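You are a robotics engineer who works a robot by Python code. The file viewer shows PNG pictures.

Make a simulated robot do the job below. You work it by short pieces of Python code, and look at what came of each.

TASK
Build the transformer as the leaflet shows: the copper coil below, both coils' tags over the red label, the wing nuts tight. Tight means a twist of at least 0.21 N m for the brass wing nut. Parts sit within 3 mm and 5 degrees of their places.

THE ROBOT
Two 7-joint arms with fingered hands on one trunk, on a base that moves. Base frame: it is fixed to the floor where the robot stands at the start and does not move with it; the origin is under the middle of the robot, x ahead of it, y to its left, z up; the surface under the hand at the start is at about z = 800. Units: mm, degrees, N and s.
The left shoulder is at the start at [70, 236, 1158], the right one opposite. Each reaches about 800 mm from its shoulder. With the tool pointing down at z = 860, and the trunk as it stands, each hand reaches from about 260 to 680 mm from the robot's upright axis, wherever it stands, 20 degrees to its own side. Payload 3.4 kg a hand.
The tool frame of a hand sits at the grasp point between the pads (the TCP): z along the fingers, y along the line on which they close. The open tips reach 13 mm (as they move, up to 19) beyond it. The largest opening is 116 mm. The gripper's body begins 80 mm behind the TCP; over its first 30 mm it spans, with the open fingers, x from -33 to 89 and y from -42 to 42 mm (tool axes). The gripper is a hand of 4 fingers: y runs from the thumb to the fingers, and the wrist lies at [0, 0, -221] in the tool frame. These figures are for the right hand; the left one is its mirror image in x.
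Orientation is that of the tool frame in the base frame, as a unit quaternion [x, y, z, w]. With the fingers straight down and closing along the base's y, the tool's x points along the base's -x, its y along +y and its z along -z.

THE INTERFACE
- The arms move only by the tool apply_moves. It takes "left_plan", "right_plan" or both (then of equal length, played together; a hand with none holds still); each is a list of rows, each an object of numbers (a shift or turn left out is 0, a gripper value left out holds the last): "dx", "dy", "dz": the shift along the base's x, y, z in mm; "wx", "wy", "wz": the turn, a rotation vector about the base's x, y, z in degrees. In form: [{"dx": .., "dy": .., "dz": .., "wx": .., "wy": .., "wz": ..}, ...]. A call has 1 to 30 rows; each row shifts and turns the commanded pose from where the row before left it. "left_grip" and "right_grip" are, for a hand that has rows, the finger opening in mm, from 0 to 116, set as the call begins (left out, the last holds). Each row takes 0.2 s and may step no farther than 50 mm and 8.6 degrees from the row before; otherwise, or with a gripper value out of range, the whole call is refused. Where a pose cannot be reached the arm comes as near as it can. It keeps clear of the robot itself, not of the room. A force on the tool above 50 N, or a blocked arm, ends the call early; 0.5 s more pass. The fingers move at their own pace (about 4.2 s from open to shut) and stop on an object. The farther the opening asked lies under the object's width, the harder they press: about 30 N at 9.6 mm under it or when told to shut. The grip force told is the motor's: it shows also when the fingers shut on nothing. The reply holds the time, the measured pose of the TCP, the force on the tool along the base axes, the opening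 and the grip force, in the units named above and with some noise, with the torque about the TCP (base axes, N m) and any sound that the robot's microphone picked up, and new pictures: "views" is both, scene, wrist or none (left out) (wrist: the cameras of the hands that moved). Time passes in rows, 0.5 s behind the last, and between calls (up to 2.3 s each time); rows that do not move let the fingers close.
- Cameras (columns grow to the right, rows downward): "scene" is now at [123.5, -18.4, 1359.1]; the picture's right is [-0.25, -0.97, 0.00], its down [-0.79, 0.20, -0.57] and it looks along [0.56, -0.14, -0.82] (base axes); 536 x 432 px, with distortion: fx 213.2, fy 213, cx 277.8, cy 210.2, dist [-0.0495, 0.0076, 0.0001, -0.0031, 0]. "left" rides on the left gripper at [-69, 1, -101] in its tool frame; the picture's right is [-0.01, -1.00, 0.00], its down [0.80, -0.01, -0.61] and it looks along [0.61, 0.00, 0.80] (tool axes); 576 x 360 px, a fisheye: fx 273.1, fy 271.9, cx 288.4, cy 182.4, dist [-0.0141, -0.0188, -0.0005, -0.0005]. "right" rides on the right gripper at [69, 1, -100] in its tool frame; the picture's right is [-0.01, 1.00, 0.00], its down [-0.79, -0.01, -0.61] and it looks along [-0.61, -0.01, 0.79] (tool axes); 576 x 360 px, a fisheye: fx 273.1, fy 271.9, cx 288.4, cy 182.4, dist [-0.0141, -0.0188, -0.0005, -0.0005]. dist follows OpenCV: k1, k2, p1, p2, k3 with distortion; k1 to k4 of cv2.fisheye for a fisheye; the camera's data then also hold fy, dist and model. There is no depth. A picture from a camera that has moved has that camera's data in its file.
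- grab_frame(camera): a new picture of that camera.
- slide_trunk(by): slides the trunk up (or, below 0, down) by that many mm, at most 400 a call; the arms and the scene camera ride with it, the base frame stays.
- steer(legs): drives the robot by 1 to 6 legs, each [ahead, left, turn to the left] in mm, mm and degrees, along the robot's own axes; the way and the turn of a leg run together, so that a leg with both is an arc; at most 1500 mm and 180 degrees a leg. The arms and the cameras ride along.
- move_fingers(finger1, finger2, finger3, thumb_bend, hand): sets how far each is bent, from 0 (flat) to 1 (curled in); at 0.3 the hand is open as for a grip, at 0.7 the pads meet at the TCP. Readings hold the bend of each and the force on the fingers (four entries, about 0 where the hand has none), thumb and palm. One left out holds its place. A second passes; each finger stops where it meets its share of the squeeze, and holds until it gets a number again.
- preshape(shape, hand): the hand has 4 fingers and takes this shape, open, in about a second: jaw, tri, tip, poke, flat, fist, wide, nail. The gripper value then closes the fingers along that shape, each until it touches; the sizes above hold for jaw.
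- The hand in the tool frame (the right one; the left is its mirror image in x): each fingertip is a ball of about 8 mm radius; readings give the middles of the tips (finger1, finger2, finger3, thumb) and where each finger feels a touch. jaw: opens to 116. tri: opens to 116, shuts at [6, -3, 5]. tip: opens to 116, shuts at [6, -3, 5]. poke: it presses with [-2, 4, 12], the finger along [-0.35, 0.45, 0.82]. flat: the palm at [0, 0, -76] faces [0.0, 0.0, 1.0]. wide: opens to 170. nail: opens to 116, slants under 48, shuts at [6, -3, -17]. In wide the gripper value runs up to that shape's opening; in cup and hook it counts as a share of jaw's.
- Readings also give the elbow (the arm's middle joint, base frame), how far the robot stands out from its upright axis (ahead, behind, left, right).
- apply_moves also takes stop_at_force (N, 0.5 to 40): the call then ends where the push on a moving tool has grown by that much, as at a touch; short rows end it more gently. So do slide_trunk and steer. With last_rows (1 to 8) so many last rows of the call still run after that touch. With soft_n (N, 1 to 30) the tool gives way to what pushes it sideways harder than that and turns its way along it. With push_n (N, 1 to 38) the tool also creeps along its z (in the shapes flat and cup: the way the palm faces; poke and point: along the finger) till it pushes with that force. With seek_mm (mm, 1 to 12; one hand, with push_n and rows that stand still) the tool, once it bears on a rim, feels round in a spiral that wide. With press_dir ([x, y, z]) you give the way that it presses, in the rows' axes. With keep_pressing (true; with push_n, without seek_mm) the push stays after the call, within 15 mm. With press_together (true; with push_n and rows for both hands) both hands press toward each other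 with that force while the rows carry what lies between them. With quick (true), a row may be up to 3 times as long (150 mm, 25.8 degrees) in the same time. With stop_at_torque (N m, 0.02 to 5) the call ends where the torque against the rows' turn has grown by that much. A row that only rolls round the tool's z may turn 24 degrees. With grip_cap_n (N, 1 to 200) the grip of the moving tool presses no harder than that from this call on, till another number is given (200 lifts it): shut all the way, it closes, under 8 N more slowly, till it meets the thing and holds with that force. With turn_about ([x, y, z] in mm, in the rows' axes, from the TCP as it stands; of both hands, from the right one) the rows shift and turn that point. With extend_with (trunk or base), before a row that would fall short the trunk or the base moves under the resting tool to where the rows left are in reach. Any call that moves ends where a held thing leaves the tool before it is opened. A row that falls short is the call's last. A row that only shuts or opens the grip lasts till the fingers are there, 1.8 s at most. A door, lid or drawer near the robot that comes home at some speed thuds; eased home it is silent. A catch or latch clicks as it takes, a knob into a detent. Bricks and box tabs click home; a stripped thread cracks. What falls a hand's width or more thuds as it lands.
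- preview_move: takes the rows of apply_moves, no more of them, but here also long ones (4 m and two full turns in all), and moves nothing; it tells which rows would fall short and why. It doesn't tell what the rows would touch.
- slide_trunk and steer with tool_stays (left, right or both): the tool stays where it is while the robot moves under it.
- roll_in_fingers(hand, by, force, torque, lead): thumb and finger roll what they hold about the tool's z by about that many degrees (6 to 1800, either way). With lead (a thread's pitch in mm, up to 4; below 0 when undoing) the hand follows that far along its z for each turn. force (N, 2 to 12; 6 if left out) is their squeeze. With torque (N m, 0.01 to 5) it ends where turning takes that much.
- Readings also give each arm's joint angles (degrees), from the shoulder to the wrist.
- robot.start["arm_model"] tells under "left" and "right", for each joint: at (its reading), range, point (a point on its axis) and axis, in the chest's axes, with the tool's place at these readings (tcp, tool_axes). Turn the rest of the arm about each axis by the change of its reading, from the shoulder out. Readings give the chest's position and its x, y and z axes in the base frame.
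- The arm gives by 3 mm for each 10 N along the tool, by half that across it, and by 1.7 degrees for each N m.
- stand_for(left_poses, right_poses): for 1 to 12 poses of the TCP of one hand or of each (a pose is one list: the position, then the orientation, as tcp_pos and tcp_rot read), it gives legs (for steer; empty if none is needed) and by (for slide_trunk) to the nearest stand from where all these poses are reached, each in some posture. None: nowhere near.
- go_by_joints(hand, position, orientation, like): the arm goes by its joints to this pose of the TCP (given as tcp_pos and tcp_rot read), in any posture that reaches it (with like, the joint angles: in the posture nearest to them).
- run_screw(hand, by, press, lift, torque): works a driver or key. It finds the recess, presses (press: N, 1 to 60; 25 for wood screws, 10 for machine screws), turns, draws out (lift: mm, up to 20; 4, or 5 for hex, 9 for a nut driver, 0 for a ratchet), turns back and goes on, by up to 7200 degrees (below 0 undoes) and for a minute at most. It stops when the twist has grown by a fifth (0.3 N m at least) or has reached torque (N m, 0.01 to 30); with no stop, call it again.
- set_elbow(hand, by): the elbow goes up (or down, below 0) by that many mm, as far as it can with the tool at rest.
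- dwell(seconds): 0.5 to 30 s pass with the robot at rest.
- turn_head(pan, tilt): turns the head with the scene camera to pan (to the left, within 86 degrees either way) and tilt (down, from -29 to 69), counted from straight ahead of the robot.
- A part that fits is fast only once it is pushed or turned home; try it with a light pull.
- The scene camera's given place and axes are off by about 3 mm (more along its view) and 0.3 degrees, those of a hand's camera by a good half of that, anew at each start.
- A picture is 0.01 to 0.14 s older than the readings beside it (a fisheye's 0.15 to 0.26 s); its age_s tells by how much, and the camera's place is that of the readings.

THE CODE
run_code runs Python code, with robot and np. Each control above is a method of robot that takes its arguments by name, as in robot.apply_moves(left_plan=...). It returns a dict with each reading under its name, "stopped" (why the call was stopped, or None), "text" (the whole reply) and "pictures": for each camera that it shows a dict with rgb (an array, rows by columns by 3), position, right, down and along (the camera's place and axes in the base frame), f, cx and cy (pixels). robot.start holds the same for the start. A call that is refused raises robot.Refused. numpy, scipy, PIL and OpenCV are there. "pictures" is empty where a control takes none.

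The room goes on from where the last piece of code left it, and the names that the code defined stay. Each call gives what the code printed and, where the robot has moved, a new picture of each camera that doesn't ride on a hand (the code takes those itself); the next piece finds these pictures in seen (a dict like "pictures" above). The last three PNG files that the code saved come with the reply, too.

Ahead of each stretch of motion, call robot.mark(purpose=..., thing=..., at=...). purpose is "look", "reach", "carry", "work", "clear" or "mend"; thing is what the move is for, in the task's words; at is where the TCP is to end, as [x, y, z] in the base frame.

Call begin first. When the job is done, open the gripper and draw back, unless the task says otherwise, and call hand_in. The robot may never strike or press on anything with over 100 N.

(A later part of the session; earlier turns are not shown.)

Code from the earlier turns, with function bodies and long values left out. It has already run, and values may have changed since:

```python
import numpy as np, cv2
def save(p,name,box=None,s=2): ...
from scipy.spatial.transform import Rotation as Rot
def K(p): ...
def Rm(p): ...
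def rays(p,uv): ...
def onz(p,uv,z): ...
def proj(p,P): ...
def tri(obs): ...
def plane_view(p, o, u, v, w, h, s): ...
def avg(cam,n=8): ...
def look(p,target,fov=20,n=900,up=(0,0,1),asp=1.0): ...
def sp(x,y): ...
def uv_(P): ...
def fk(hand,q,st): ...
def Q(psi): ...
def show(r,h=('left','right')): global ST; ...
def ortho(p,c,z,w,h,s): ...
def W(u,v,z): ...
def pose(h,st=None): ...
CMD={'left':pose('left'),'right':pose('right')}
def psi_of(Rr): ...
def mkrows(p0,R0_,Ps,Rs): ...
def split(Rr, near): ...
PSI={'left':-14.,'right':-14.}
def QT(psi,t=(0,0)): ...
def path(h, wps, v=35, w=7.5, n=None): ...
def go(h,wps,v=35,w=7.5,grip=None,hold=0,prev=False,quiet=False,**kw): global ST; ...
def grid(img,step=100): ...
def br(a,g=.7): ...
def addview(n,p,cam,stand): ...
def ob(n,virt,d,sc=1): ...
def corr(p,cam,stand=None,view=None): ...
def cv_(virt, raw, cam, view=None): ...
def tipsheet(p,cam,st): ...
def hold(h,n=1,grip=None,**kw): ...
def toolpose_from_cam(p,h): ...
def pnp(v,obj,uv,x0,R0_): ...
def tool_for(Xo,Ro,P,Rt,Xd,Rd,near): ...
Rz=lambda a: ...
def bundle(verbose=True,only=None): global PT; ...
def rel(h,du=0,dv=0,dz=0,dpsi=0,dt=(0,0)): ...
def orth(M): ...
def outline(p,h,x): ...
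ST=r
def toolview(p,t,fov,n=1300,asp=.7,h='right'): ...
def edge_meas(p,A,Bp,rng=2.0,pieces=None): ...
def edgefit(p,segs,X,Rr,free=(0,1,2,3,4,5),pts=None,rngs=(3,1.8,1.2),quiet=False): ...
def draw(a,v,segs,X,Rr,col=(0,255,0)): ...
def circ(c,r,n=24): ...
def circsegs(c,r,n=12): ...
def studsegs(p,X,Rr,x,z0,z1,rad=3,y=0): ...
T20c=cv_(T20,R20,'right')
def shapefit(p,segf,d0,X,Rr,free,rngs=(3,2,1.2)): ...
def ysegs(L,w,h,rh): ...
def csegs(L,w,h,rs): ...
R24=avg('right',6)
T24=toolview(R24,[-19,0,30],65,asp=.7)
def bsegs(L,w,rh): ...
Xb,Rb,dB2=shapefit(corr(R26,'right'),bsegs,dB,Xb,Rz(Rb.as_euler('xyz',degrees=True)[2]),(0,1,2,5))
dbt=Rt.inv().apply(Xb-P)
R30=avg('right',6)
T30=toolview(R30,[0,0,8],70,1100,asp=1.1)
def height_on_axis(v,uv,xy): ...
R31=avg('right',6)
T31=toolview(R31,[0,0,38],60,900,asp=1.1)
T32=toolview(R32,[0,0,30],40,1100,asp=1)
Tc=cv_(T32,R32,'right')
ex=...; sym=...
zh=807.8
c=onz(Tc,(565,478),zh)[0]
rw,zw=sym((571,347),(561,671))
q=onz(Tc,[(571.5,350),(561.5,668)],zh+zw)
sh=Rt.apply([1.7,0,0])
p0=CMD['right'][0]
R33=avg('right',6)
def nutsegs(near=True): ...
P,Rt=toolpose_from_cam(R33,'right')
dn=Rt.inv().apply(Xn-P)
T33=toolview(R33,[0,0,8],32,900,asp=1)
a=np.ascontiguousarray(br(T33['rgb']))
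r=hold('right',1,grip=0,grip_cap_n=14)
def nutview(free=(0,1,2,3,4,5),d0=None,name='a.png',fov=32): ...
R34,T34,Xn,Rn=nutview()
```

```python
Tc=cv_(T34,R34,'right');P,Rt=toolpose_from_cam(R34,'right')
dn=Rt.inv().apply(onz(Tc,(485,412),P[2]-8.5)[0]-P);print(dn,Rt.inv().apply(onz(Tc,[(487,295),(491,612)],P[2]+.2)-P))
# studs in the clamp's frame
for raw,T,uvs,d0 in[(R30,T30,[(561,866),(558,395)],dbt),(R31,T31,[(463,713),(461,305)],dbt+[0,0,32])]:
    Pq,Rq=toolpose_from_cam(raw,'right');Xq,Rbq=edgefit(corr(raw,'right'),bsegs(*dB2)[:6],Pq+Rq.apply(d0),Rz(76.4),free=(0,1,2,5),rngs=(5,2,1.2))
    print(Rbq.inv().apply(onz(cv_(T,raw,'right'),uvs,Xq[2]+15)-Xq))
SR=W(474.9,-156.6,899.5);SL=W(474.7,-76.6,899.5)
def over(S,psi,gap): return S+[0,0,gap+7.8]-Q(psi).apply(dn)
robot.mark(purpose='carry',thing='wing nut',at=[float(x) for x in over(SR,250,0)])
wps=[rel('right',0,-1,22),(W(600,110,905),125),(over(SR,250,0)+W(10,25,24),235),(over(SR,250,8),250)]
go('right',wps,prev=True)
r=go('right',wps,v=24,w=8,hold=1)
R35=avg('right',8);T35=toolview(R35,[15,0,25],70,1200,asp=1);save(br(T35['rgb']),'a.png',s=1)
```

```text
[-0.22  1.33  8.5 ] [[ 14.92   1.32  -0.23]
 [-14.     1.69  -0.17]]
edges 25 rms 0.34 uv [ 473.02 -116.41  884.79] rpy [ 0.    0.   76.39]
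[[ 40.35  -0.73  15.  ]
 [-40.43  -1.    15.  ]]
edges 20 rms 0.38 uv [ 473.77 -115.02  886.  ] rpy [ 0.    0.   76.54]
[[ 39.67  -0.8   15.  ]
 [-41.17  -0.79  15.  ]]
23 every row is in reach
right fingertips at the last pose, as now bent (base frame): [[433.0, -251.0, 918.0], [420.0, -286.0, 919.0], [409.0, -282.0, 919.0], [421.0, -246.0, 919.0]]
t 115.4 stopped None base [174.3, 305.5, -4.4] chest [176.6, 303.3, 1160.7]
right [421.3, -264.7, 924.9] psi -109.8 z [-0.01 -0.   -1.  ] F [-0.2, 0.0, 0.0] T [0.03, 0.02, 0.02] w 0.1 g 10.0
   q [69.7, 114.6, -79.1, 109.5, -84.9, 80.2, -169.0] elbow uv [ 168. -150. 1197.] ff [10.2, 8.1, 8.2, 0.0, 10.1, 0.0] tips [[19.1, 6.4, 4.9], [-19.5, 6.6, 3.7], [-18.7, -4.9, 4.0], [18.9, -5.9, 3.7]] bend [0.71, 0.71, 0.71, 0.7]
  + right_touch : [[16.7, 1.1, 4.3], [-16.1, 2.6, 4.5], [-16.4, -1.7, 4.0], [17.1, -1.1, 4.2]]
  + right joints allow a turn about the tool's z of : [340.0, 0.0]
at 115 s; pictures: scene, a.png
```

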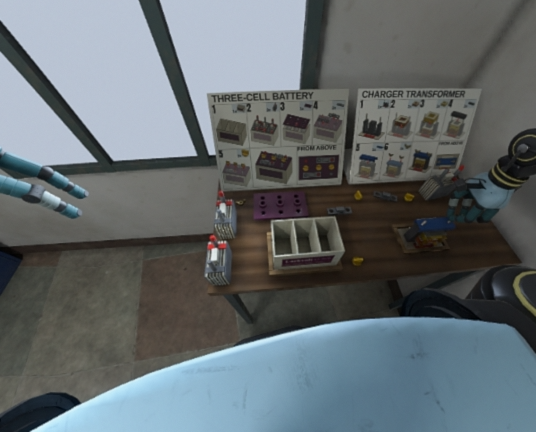

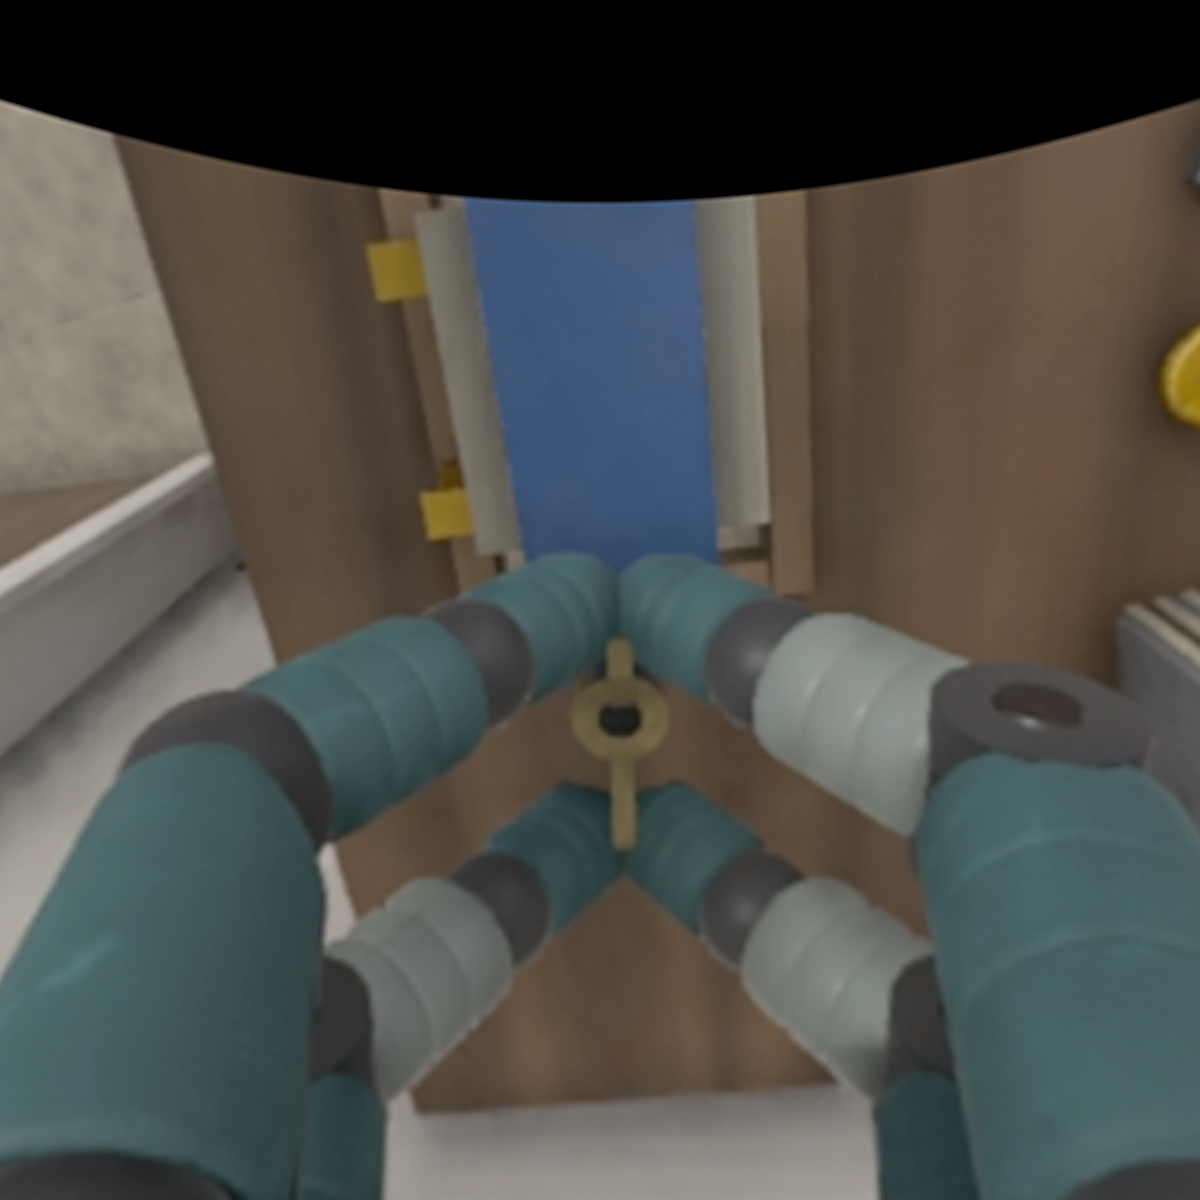

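```python
# assembly frame: origin at stud-top level midway between the studs, x to the left stud, y to the tag side
def asm_segs(cx,cy,cz,cyaw,by,bz,full=True):
    Rc_=Rz(cyaw);c=lambda x,y,z=0:np.array([cx,cy,cz])+Rc_.apply([x,y,z])
    s=[(c(-14,29),c(14,29)),(c(-28,-29),c(28,-29))]+[(c(a*31.8,b*23),c(a*31.8,b*28)) for a in(1,-1) for b in(1,-1)]
    s+=[(c(a*x,31,-2.3),c(a*x,38,-2.3)) for a in(1,-1) for x in(17.7,27.7)]+[(c(a*19,39,-2.3),c(a*26.5,39,-2.3)) for a in(1,-1)]
    s+=[((-50,by+b*16.9,bz),(50,by+b*16.9,bz)) for b in(1,-1)]
    return s
p=corr(R31,'right');Tc=cv_(T31,R31,'right')
st=onz(Tc,[(463,713),(461,305)],901);print(uv_(st))
cor=onz(Tc,[(319,315),(607,311),(344,583),(578,585)],866.2);print(uv_(cor),uv_(cor.mean(0)-st.mean(0)))
Tc24=cv_(T24,R24,'right');st=onz(Tc24,[(388,484),(954,471)],901);cor=onz(Tc24,[(460,203),(864,190),(500,501),(836,490)],866.2);print('R24',uv_(st),uv_(cor),uv_(cor.mean(0)-st.mean(0)))
st=onz(T20c,[(671,118),(673,587)],900.5);cor=onz(T20c,[(476,93),(855,84)],865.7);print('R20',uv_(st),uv_(cor))
Tc=cv_(T35,R35,'right');P,Rt=toolpose_from_cam(R35,'right')
for z in(864.5,866.5): cor=onz(Tc,[(415,211),(479,554),(769,522)],z);print(z,uv_(cor).ravel(),np.linalg.norm(np.diff(cor,axis=0),axis=1))
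print('clamp',uv_(onz(Tc,[(465,205),(695,205),(523,550),(719,550)],885.5)).ravel(),'frame',uv_(onz(Tc,[(813,593)],806)))
print('nut',uv_(onz(Tc,(620,717),P[2]-8.5)),uv_(P+Rt.apply(dn)),uv_(P),Rt.apply([0,0,1]).round(4)*100)
```

```text
[[ 474.26  -75.34  901.  ]
 [ 474.88 -156.18  901.  ]]
[[ 502.72 -146.34  866.2 ]
 [ 445.74 -146.99  866.2 ]
 [ 501.81  -83.39  866.2 ]
 [ 446.99  -82.8   866.2 ]] [[ -0.25   0.88 -34.8 ]]
R24 [[ 474.25  -75.92  901.  ]
 [ 474.96 -157.29  901.  ]] [[ 503.04  -84.59  866.2 ]
 [ 503.85 -147.54  866.2 ]
 [ 444.52  -84.71  866.2 ]
 [ 445.88 -147.96  866.2 ]] [[ -0.28   0.4  -34.8 ]]
R20 [[ 474.92  -74.31  900.5 ]
 [ 474.87 -154.78  900.5 ]] [[445.46 -82.97 865.7 ]
 [503.   -82.48 865.7 ]]
864.5 [ 444.78  -84.73  864.5   444.81 -147.39  864.5   502.39 -147.24  864.5 ] [62.67 57.58]
866.5 [ 445.18  -84.79  866.5   445.21 -146.67  866.5   502.07 -146.52  866.5 ] [61.88 56.86]
clamp [ 456.48  -85.46  885.5   490.05  -89.39  885.5   456.72 -139.95  885.5   490.3  -143.79  885.5 ] frame [[ 523.06 -190.41  806.  ]]
nut [[ 471.32 -156.68  915.57]] [[ 471.32 -156.82  915.57]] [[ 470.05 -156.42  924.07]] [  -0.48   -0.4  -100.  ]
at 115 s; pictures: none, as the robot has not moved
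```

```python
r=go('right',[rel('right',3.0,0.1,-6,0,(0.23,-0.27))],v=3.5,hold=1,quiet=True)
ASM=asm_segs(.6,.25,-34.8,0,.8,-15)
AO=W(474.6,-116.5,899.3);AR=Rz(76.45)
def locate(raw,side,segs,name='a.png',X0=None):
    p=corr(raw,'right');P,Rt=toolpose_from_cam(raw,'right')
    X,Rr=edgefit(p,segs,AO if X0 is None else X0,AR,free=(0,1,2,5),rngs=(4,2,1.2));S=X+Rr.apply([40.1*side,0,0]);nb=P+Rt.apply(dn+[0,0,7.8])
    print('stud',uv_(S),'nut bottom',uv_(nb),'to go',uv_(S-nb),'z axis',Rt.apply([0,0,1])[:2]*57.3)
    T=toolview(raw,[15,0,25],70,1100,asp=.9);a=np.ascontiguousarray(br(T['rgb']));draw(a,cv_(T,raw,'right'),segs+[circ((40.1*side,0,0),3)],X,Rr);save(a,name,s=1);return S,nb
vis=[ASM[i] for i in(0,1,2,4,5,6,7,8,9,10,11)]+[((-22,.8+b*16.9,-15),(22,.8+b*16.9,-15)) for b in(1,-1)]
locate(R35,-1,vis)
R36=avg('right',8);S_,nb=locate(R36,-1,vis)
```

```text
edges 38 rms 0.38 uv [ 473.79 -116.77  898.24] rpy [ 0.    0.   76.67]
stud [[ 474.18 -156.86  898.24]] nut bottom [[ 471.29 -156.85  907.77]] to go [[ 2.89 -0.01 -9.53]] z axis [-0.27 -0.23]
edges 42 rms 0.47 uv [ 476.01 -117.14  897.7 ] rpy [ 0.    0.   76.46]
stud [[ 476.26 -157.24  897.7 ]] nut bottom [[ 476.26 -156.33  900.93]] to go [[ 0.   -0.92 -3.23]] z axis [0.06 0.22]
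at 116 s; pictures: scene, a.png
```

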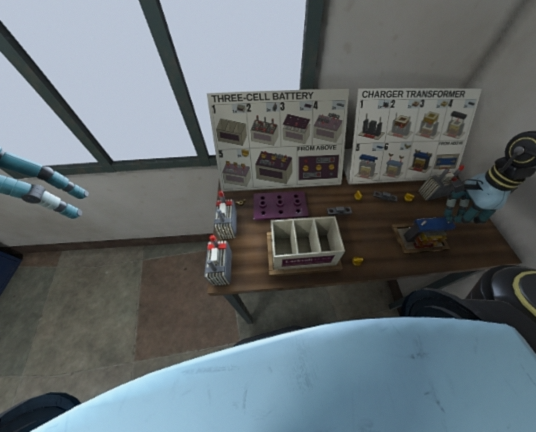

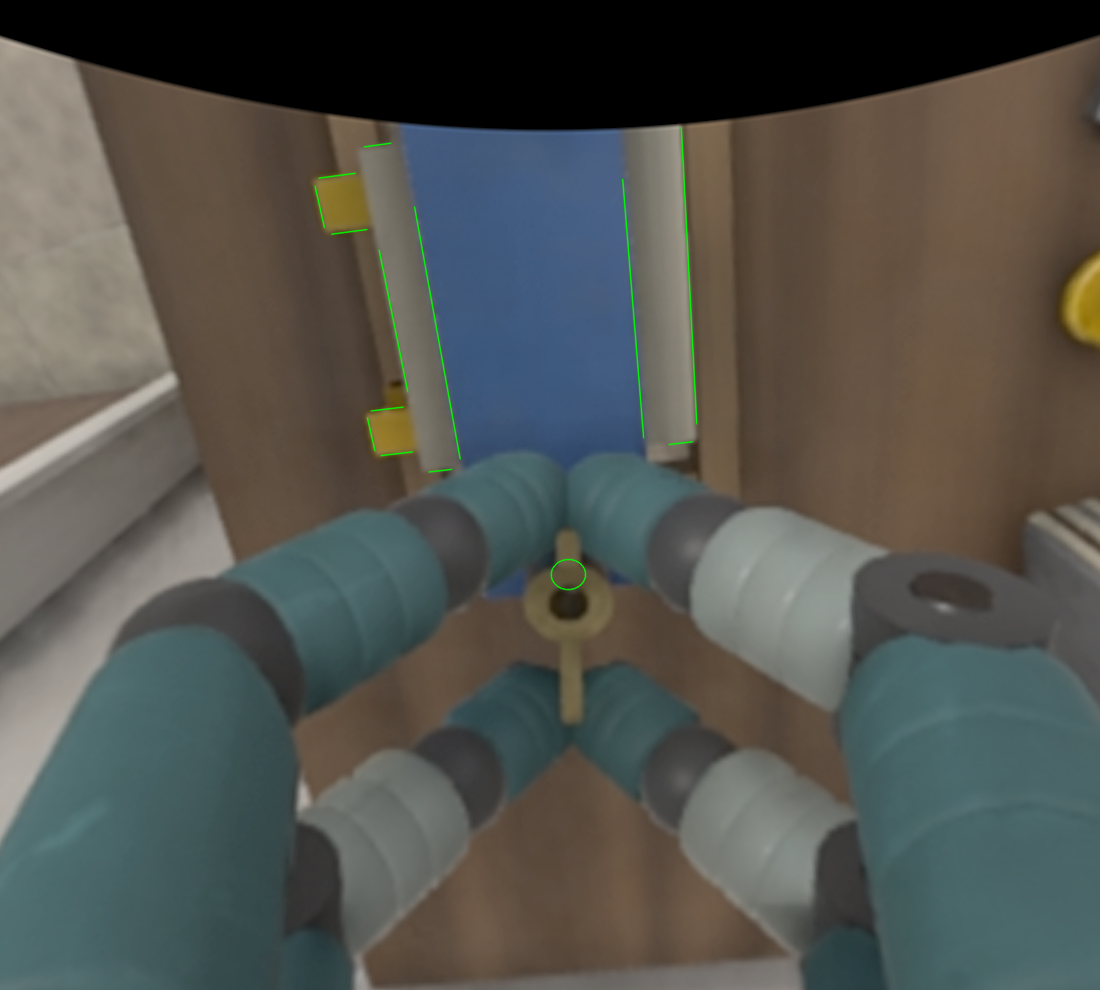

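```python
T=toolview(R36,[15,0,25],70,1100,asp=.9);print('clamp end',uv_(onz(cv_(T,R36,'right'),[(505,596),(620,585)],882.7)))
r=go('right',[rel('right',0.1,-.7,-1.2),rel('right',0.1,-.7,-7.5)],v=1.2,stop_at_force=3)
R37=avg('right',8);S_,nb=locate(R37,-1,vis)
nutview(name='b.png');
```

```text
clamp end [[ 462.67 -169.08  882.7 ]
 [ 485.56 -169.19  882.7 ]]
t 118.1 stopped None base [174.3, 305.5, -4.4] chest [176.6, 303.4, 1160.7]
right [423.6, -267.0, 910.9] psi -109.8 z [ 0.  0. -1.] F [0.0, -0.3, 0.2] T [-0.05, -0.04, 0.0] w 0.1 g 9.8
   q [68.9, 113.4, -80.8, 108.2, -85.1, 77.5, -169.4] elbow uv [ 175. -157. 1195.] ff [10.3, 8.1, 8.1, 0.0, 10.1, 0.0] tips [[19.1, 6.4, 4.9], [-19.5, 6.6, 3.7], [-18.7, -4.9, 4.0], [18.9, -5.9, 3.7]] bend [0.71, 0.71, 0.71, 0.7]
  + right_touch : [[16.5, 1.8, 4.1], [-15.8, 1.8, 3.5], [-15.9, -1.9, 4.8], [17.3, -1.2, 3.7]]
  + right joints allow a turn about the tool's z of : [340.0, 0.0]
edges 42 rms 0.46 uv [ 475.88 -116.94  897.38] rpy [ 0.    0.   76.66]
stud [[ 476.27 -157.04  897.38]] nut bottom [[ 477.07 -157.24  893.11]] to go [[-0.8   0.2   4.27]] z axis [-0.02  0.09]
edges 24 rms 0.43 uv [ 477.17 -156.19  902.74] rpy [  -3.32    0.34 -108.89]
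in tool [0.85 1.31 6.67] axis [ 0.05 -0.02  1.  ]
at 118 s; pictures: scene, a.png, b.png
```

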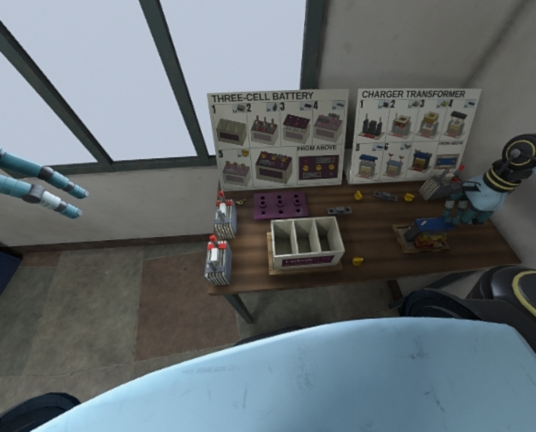

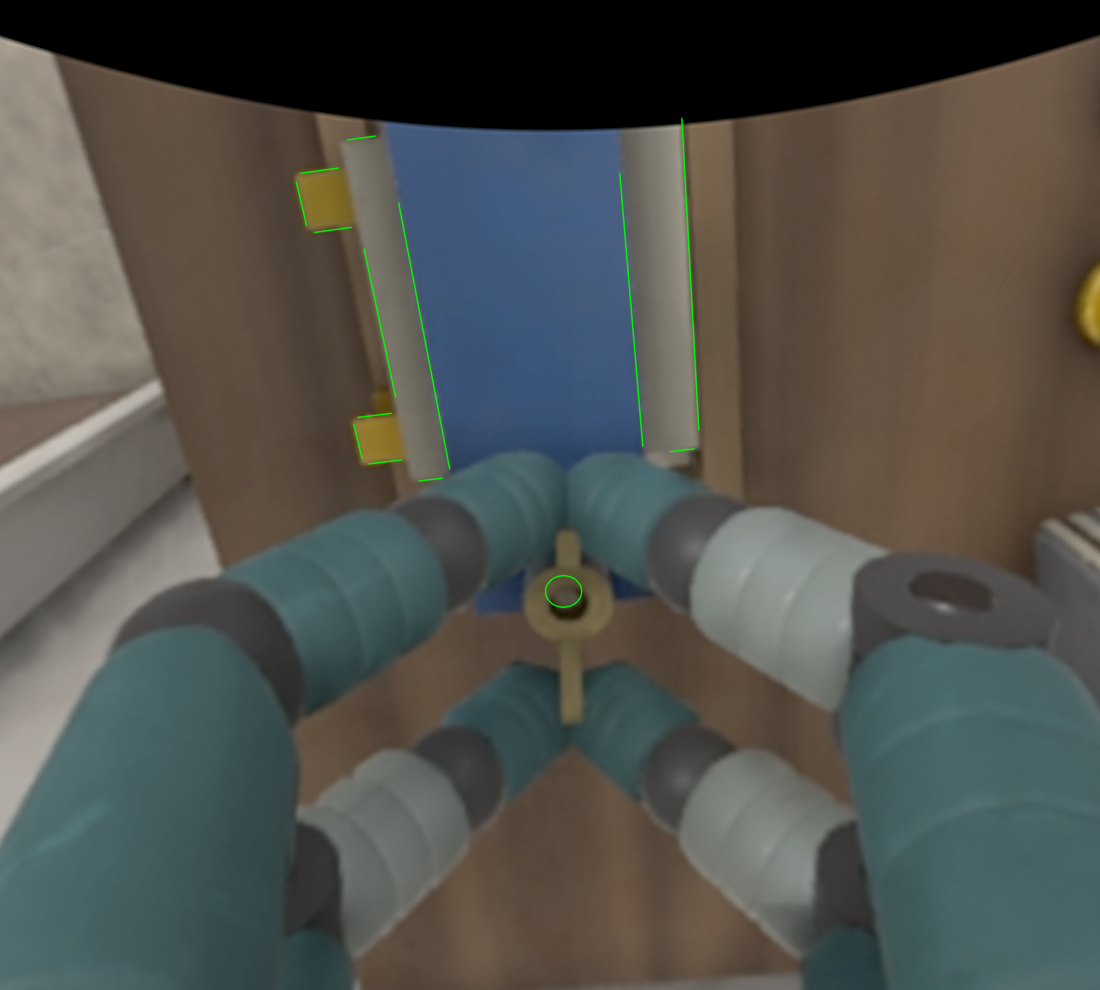

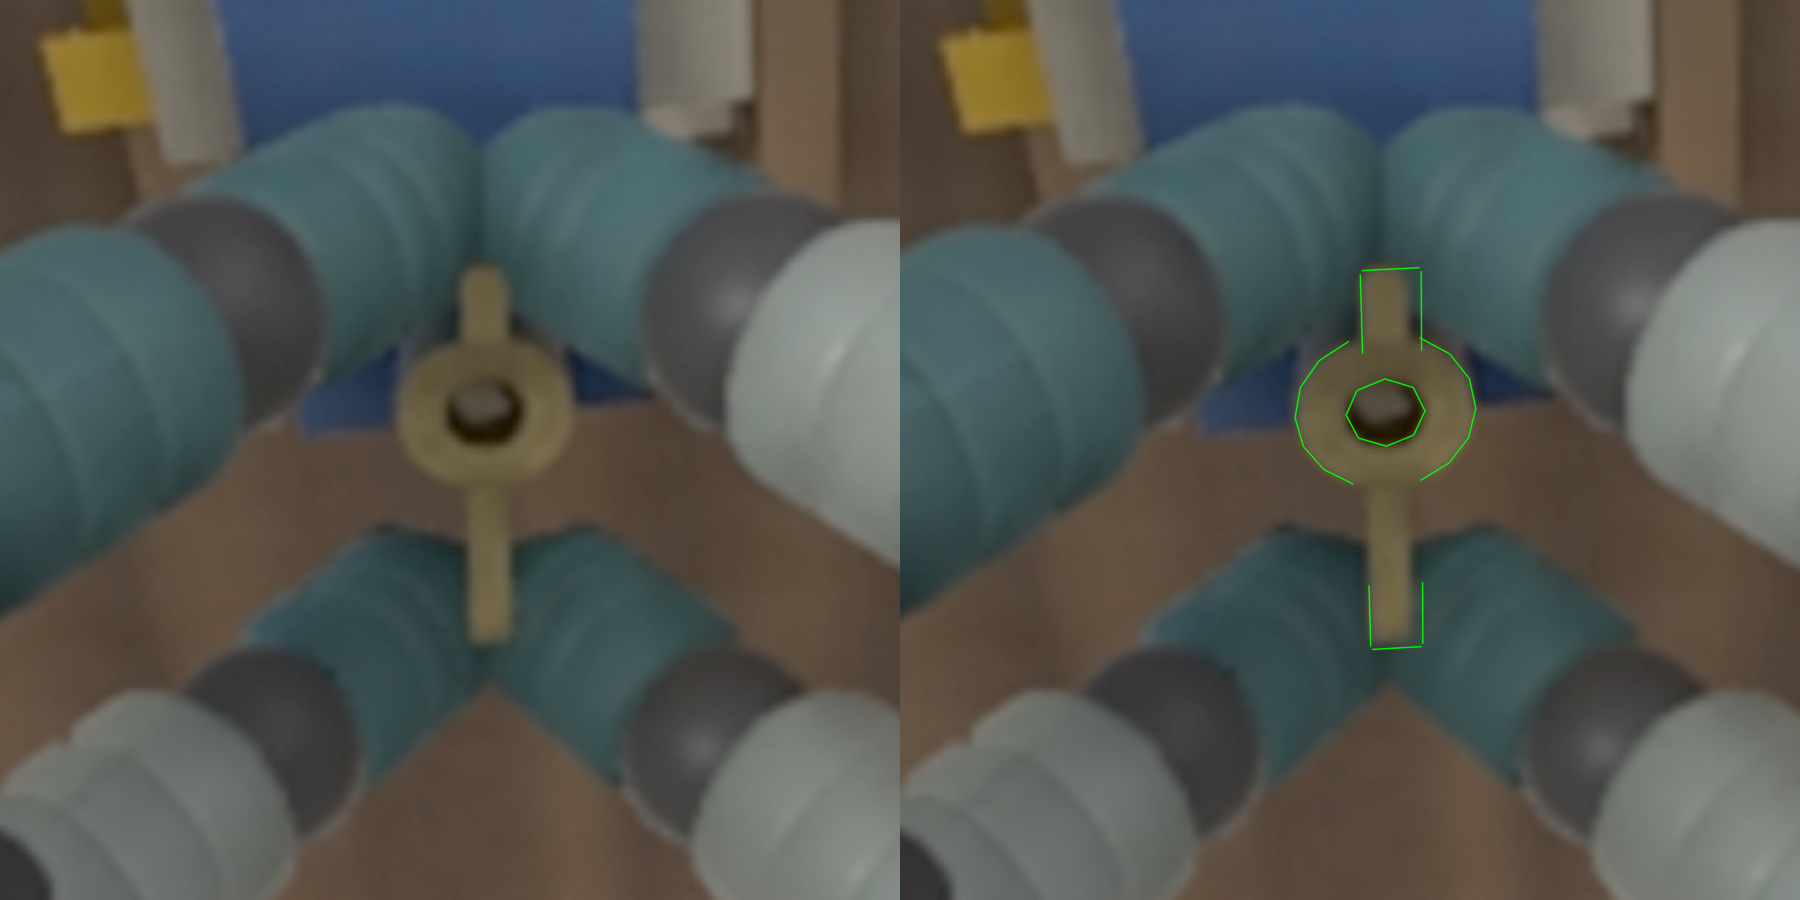

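```python
r=go('right',[rel('right',-.4,0,-1.2),rel('right',-.4,0,-11)],v=1.2,stop_at_force=3)
R38=avg('right',8);S_,nb=locate(R38,-1,vis)
nutview(name='b.png');
```

```text
t 119.9 stopped stopped in row 6 (right hand): the force on the tool changed by as much as was asked; the commanded pose now lies on the row's line, as far along as the tool got base [174.3, 305.6, -4.4] chest [175.8, 303.8, 1158.9]
right [422.6, -267.7, 905.1] psi -109.8 z [ 0.  0. -1.] F [-0.6, 0.8, 0.1] T [0.01, 0.03, 0.0] w 0.1 g 10.0
   q [69.1, 113.4, -81.4, 108.2, -85.3, 77.2, -169.5] elbow uv [ 174. -155. 1192.] ff [10.1, 8.1, 7.9, 0.1, 10.6, 0.0] tips [[19.7, 6.9, 3.5], [-19.5, 6.6, 3.7], [-18.7, -4.9, 4.0], [17.8, -7.2, 5.0]] bend [0.71, 0.71, 0.71, 0.7]
  + right_touch : [[17.3, 1.3, 3.4], [-16.4, 1.9, 4.0], [-16.0, -1.6, 4.2], [17.3, -1.1, 4.9]]
  + right joints allow a turn about the tool's z of : [340.0, 0.0]
  + stopped in row 6 (right hand) : the force on the tool changed by as much as was asked; the commanded pose now lies on the row's line, as far along as the tool got
edges 45 rms 0.44 uv [ 474.01 -116.4   898.97] rpy [ 0.    0.   76.74]
stud [[ 474.46 -156.49  898.97]] nut bottom [[ 474.68 -157.03  889.4 ]] to go [[-0.22  0.53  9.56]] z axis [-0.06  0.2 ]
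edges 20 rms 0.32 uv [ 474.74 -156.01  899.08] rpy [  -3.1     0.5  -108.72]
in tool [0.82 1.26 6.62] axis [ 0.05 -0.03  1.  ]
at 120 s; pictures: scene, a.png, b.png
```

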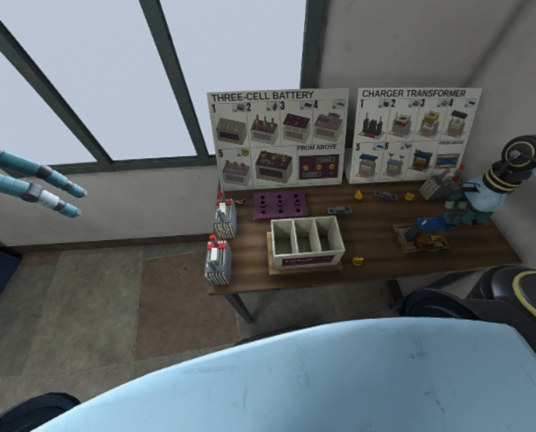

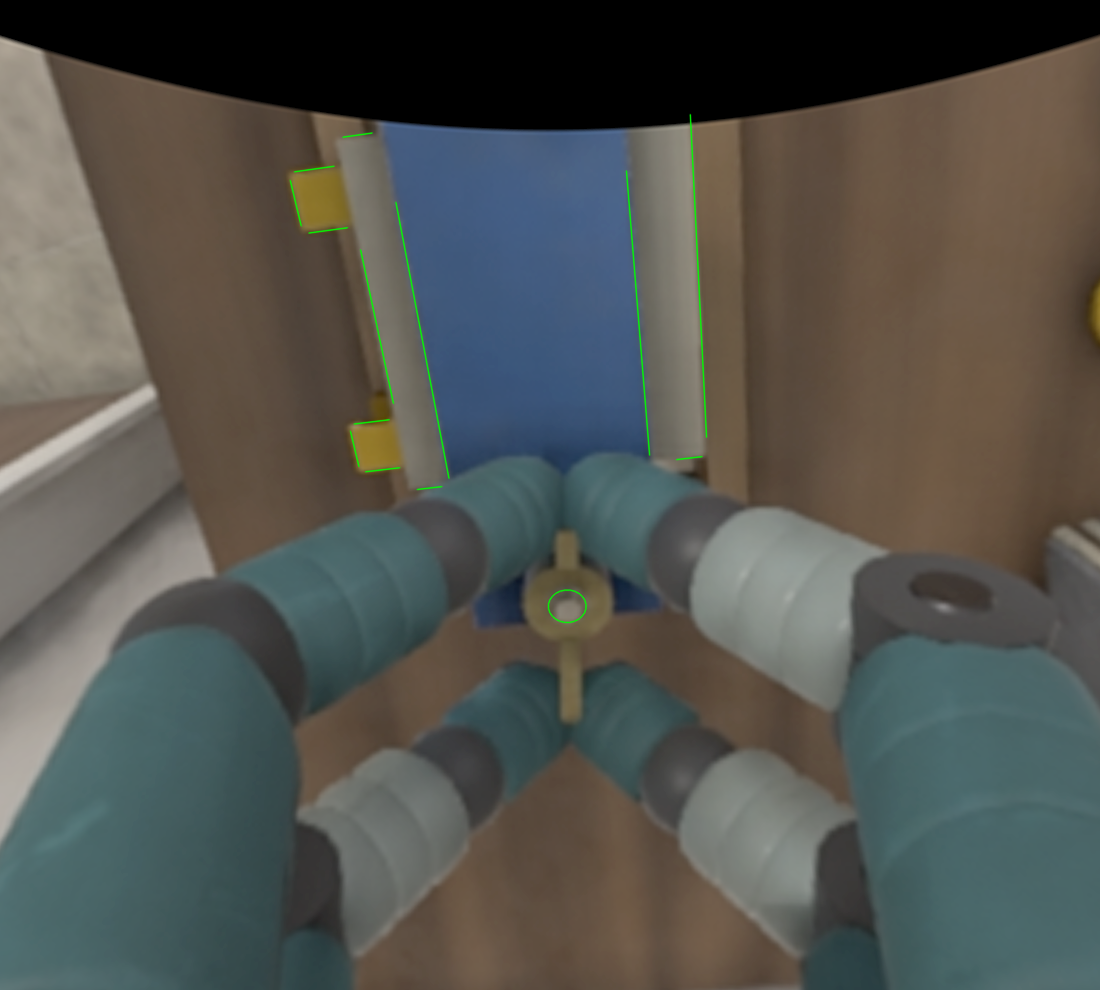

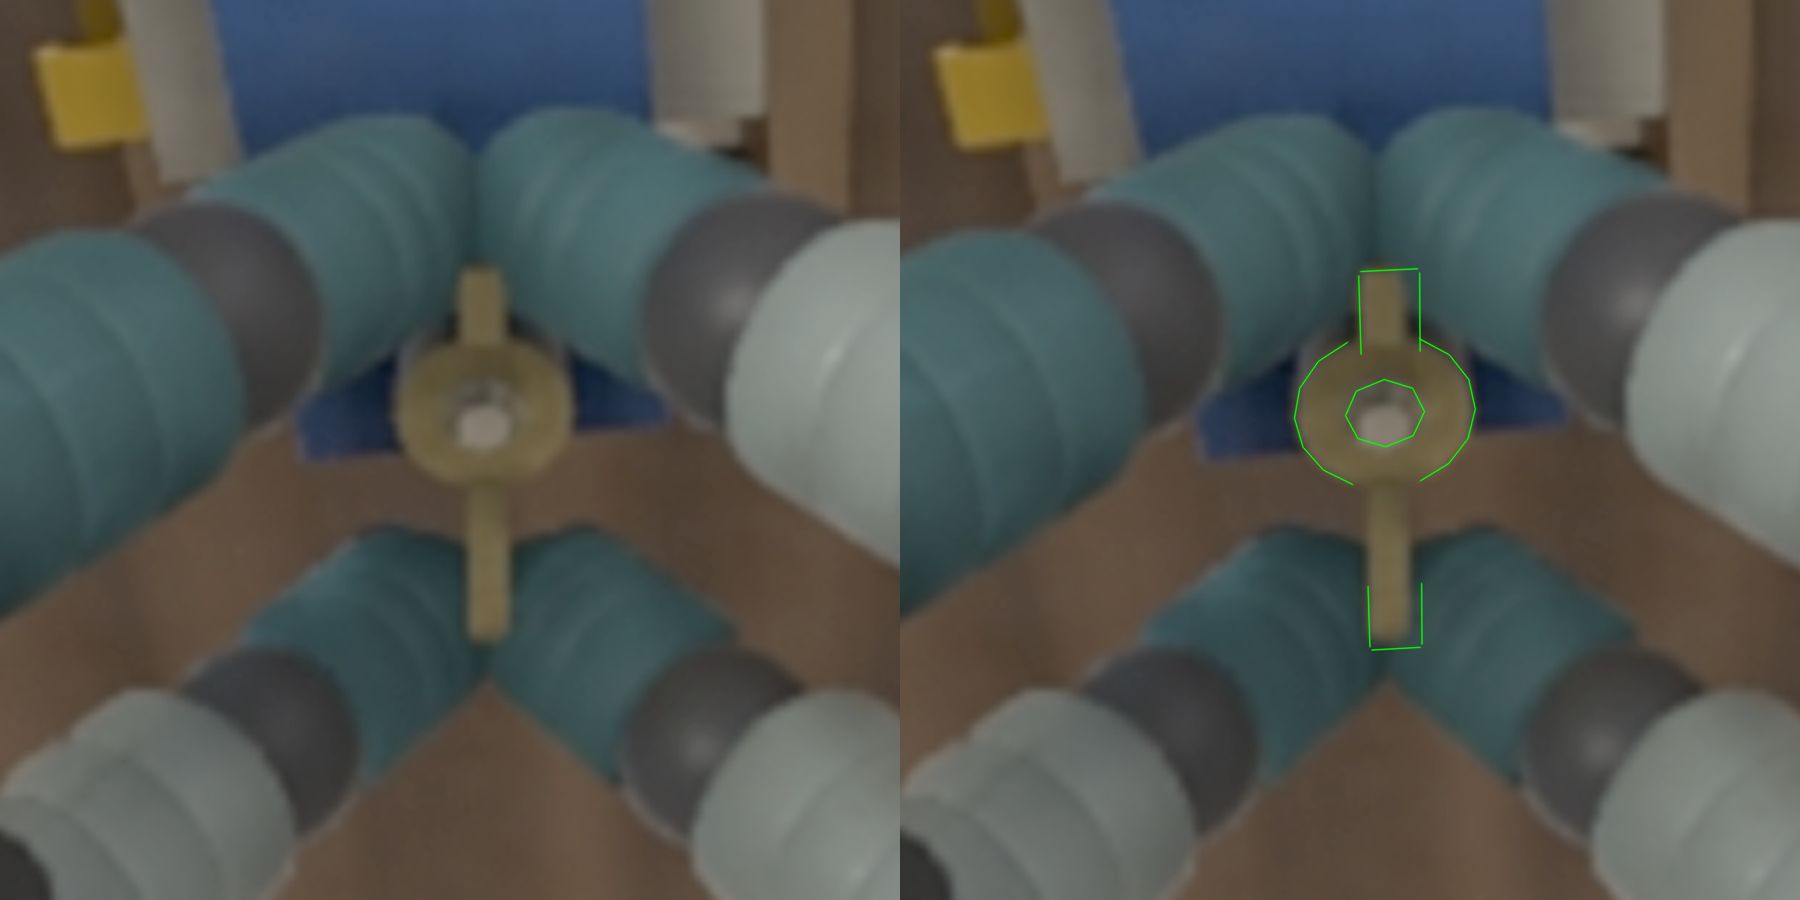

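```python
robot.mark(purpose='work',thing='wing nut',at=[float(x) for x in W(474.5,-156.6,901)])
def turn(deg,step=8.5,axis=None,**kw):
    n=int(np.ceil(abs(deg)/step));Rt=pose('right')[1];ax=Rt.apply(dn*[1,1,0] if axis is None else axis)
    dz=kw.pop('dz',0)
    r=robot.apply_moves(right_plan=[dict(wz=deg/n,dz=dz/n)]*n+[dict(dx=0)]*kw.pop('hold',0),turn_about=[float(x) for x in ax],**kw)
    q0=ST['right_joint angles'][6];show(r,'right');CMD['right']=pose('right',r);PSI['right']=split(CMD['right'][1],PSI['right']-(r['right_joint angles'][6]-q0))[0];print('PSI',PSI['right'])
    return r
r=turn(-174,push_n=3,stop_at_torque=0.25)
R39=avg('right',8);T39=toolview(R39,[0,0,20],60,1100,asp=1);save(br(T39['rgb']),'a.png',s=1)
```

```text
t 124.7 stopped None base [174.3, 305.6, -4.4] chest [175.7, 305.6, 1157.5]
right [424.9, -266.3, 905.7] psi 76.0 z [-0.01  0.   -1.  ] F [-1.4, 3.2, 1.1] T [-0.05, 0.01, 0.04] w 0.1 g 13.9
   q [56.1, 114.0, -73.0, 107.9, -81.5, 72.6, 4.4] elbow uv [ 187. -150. 1212.] ff [14.7, 14.0, 11.5, 0.0, 14.7, 0.0] tips [[19.7, 5.8, 4.7], [-19.5, 6.6, 3.7], [-18.7, -4.9, 4.0], [18.5, -5.8, 5.0]] bend [0.71, 0.71, 0.72, 0.7]
  + right_touch : [[16.8, 1.4, 4.3], [-16.1, 2.4, 4.5], [-16.2, -0.3, 3.7], [16.3, -0.8, 3.9]]
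  + right joints allow a turn about the tool's z of : [170.0, -170.0]
PSI 76.03132096803824
at 125 s; pictures: scene, a.png
```

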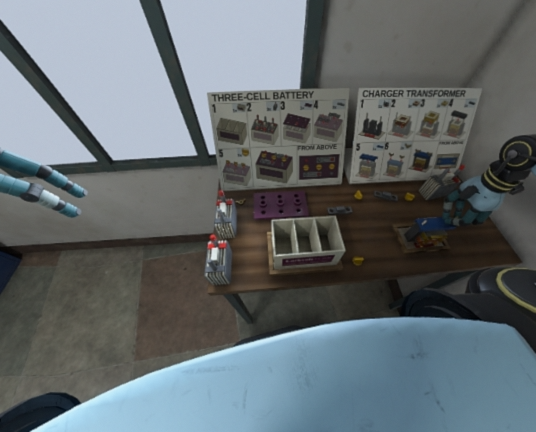

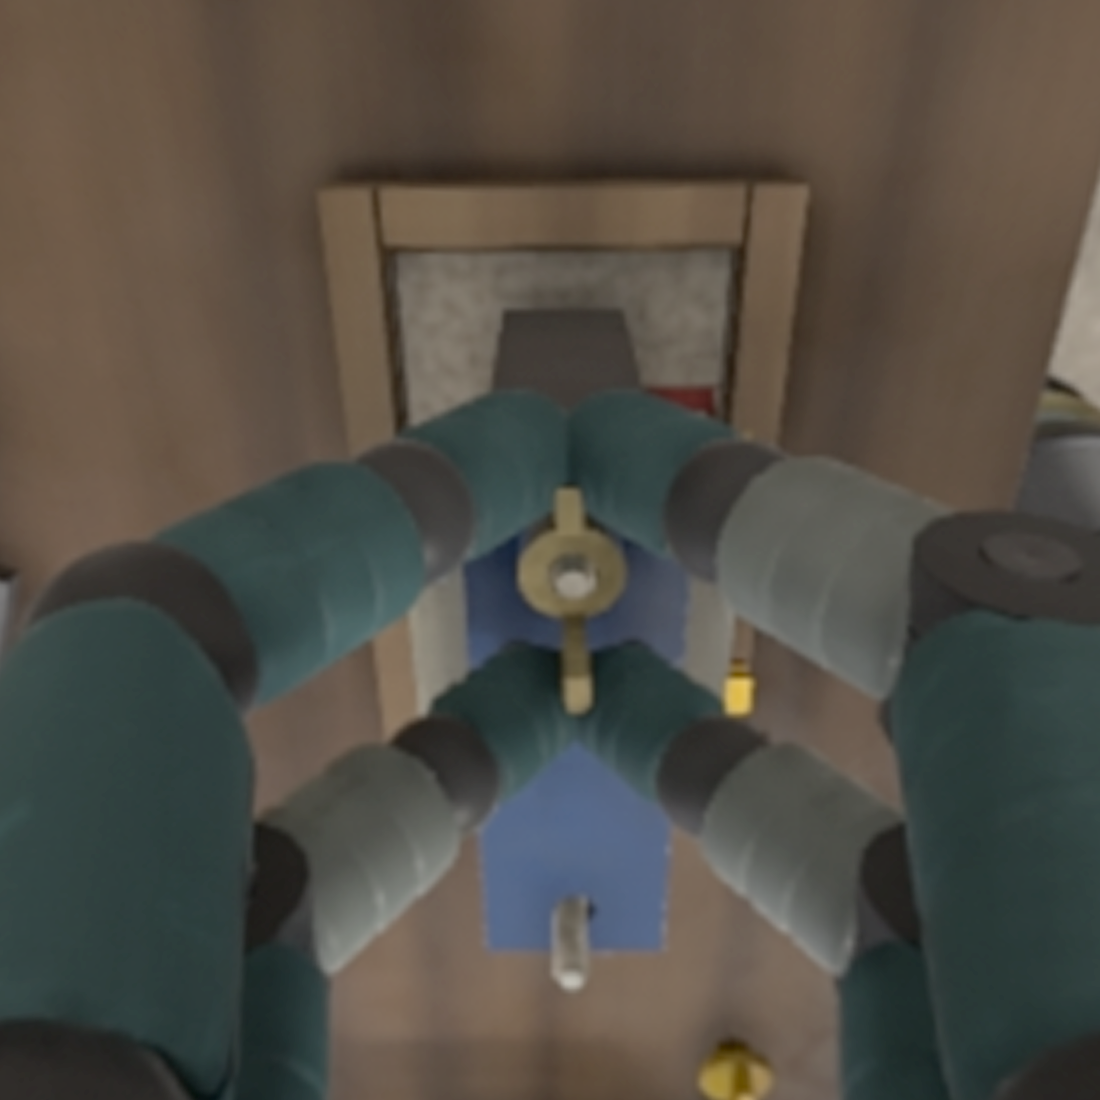

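```python
def turn(deg,step=8.5,axis=None,shift=(0,0,0),**kw):
    n=int(np.ceil(abs(deg)/step));Rt=pose('right')[1];ax=Rt.apply(dn*[1,1,0] if axis is None else axis);s=np.array(shift,float)/n
    r=robot.apply_moves(right_plan=[dict(wz=deg/n,dx=s[0],dy=s[1],dz=s[2])]*n+[dict(dx=0)]*kw.pop('hold',0),turn_about=[float(x) for x in ax],**kw)
    q0=ST['right_joint angles'][6];show(r,'right');CMD['right']=pose('right',r);PSI['right']=split(CMD['right'][1],PSI['right']-(r['right_joint angles'][6]-q0))[0];print('PSI',PSI['right'])
    return r
r=turn(-160,shift=(-.2,.4,0),push_n=3,stop_at_torque=0.25)
R40=avg('right',8)
def hubs(raws,name='a.png'):
    save(br(np.hstack([toolview(q,[0,1.3,8],14,480,asp=1.3)['rgb'] for q in raws]),.6),name,s=1)
hubs([R38,R39,R40]);save(br(toolview(R40,[0,0,20],70,1100,asp=.9)['rgb']),'b.png',s=1)
```

```text
t 129.3 stopped None base [174.3, 305.5, -4.4] chest [176.4, 304.9, 1158.7]
right [424.8, -267.8, 903.0] psi -83.8 z [-0.    0.01 -1.  ] F [1.1, -0.4, 1.8] T [0.04, 0.01, 0.04] w 0.1 g 14.0
   q [41.9, 116.7, -64.5, 107.8, -75.6, 66.5, 162.5] elbow uv [ 194. -144. 1240.] ff [15.1, 13.0, 11.0, 0.0, 15.9, 0.0] tips [[19.7, 5.8, 4.7], [-19.5, 6.6, 3.7], [-18.7, -4.9, 4.0], [19.1, -6.6, 4.0]] bend [0.71, 0.71, 0.72, 0.7]
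  + right_touch : [[17.0, 0.7, 3.7], [-16.3, 2.4, 4.3], [-16.2, 0.0, 3.6], [17.3, -1.8, 4.3]]
  + right joints allow a turn about the tool's z of : [10.0, -330.0]
PSI -83.83812822685375
at 129 s; pictures: scene, a.png, b.png
```

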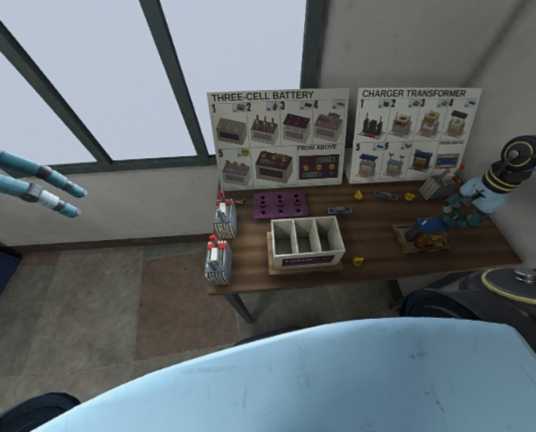

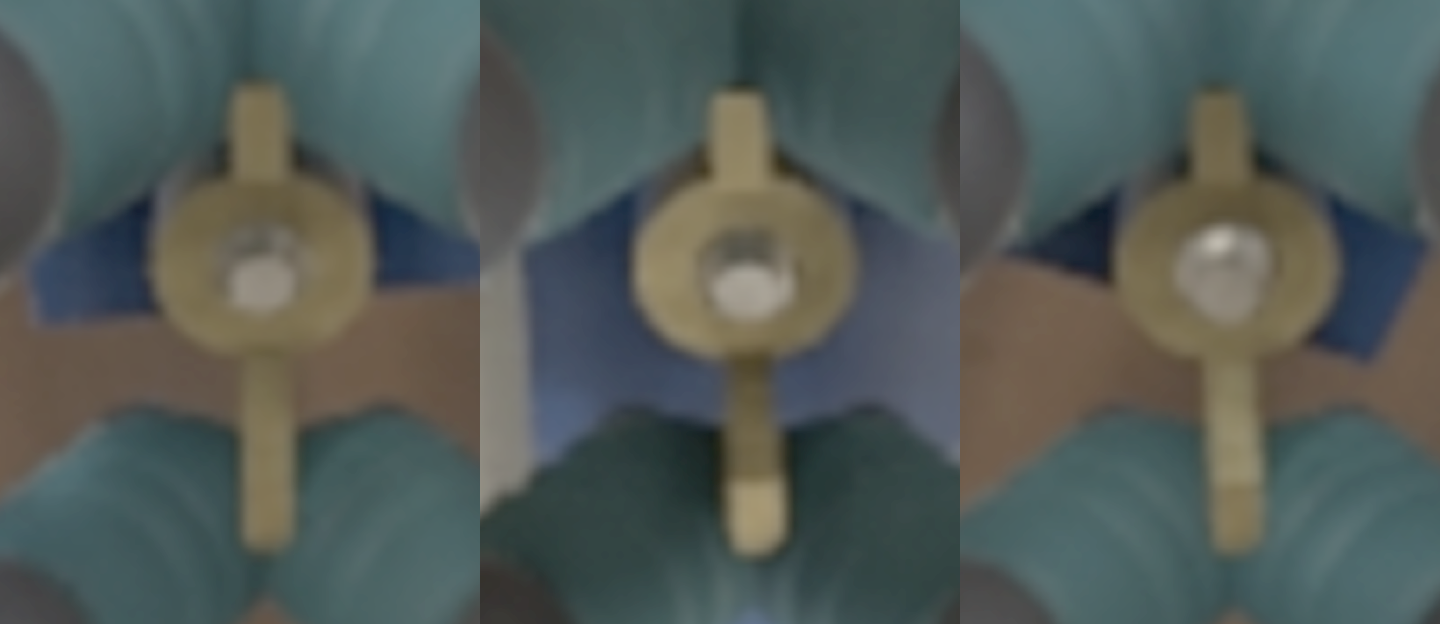

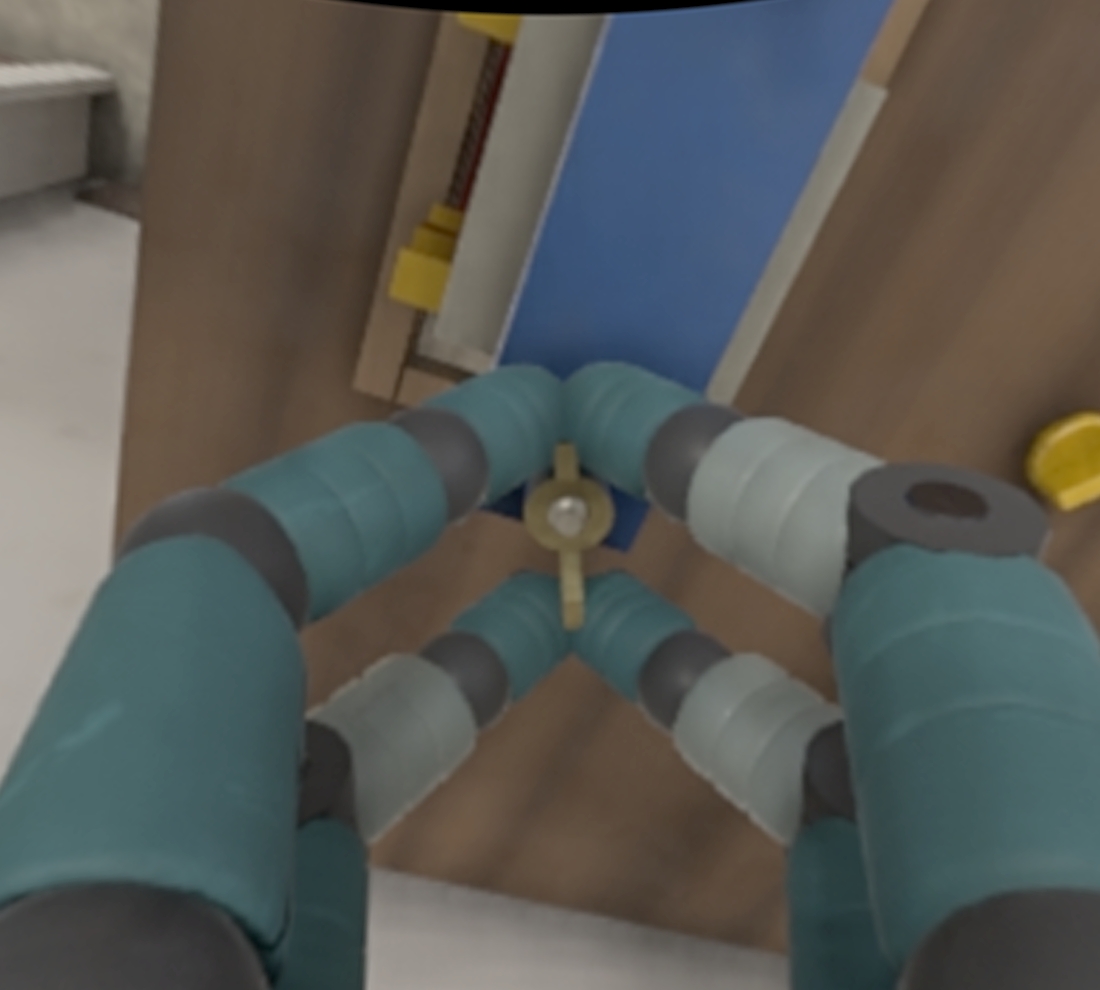

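```python
r=robot.move_fingers(finger1=0.45,finger2=0.45,finger3=0.26,thumb_bend=0.47,hand='right');show(r,'right')
def nutfit(raw,X0,yaw,free=(0,1,2,5),name='a.png',fov=32,rngs=(4,2,1.2)):
    P,Rt=toolpose_from_cam(raw,'right')
    sg=[s for i,s in enumerate(nutsegs()) if not 12<=i<20]
    Xn,Rn=edgefit(corr(raw,'right'),sg,X0,Rz(yaw),free=free,rngs=rngs);print('in tool',Rt.inv().apply(Xn-P))
    T=look(raw,Xn,fov,900,up=-raw['down']);a=np.ascontiguousarray(br(T['rgb']));b=a.copy();draw(a,cv_(T,raw,'right'),sg,Xn,Rn);save(np.hstack([b,a]),name,s=1)
    return Xn,Rn,T
R41=avg('right',8);P,Rt=toolpose_from_cam(R41,'right');Xn,Rn,T41=nutfit(R41,P+Rt.apply(dn),96,free=(0,1,5))
```

```text
t 130.6 stopped None base [174.3, 305.5, -4.4] chest [176.0, 304.7, 1158.7]
right [422.8, -267.7, 903.7] psi -83.8 z [-0.    0.01 -1.  ] F [0.0, 0.4, 0.7] T [0.0, 0.02, -0.02] w 50.0 g 0.0
   q [41.8, 116.8, -64.6, 107.9, -75.6, 66.4, 162.7] elbow uv [ 194. -144. 1240.] ff [0.1, 0.0, 0.0, 0.0, 0.0, 0.0] tips [[19.4, 26.0, 6.2], [-18.9, 28.3, 6.2], [-18.6, -32.2, 9.3], [17.7, -38.6, 4.5]] bend [0.57, 0.56, 0.53, 0.49]
  + left_mean force : [-0.08, -0.04, 0.0]
  + right_mean force : [0.49, 0.19, 0.33]
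edges 16 rms 0.36 uv [ 476.35 -158.96  893.26] rpy [ 0.    0.   96.39]
in tool [-1.06  2.24  8.49]
at 131 s; pictures: scene, a.png
```

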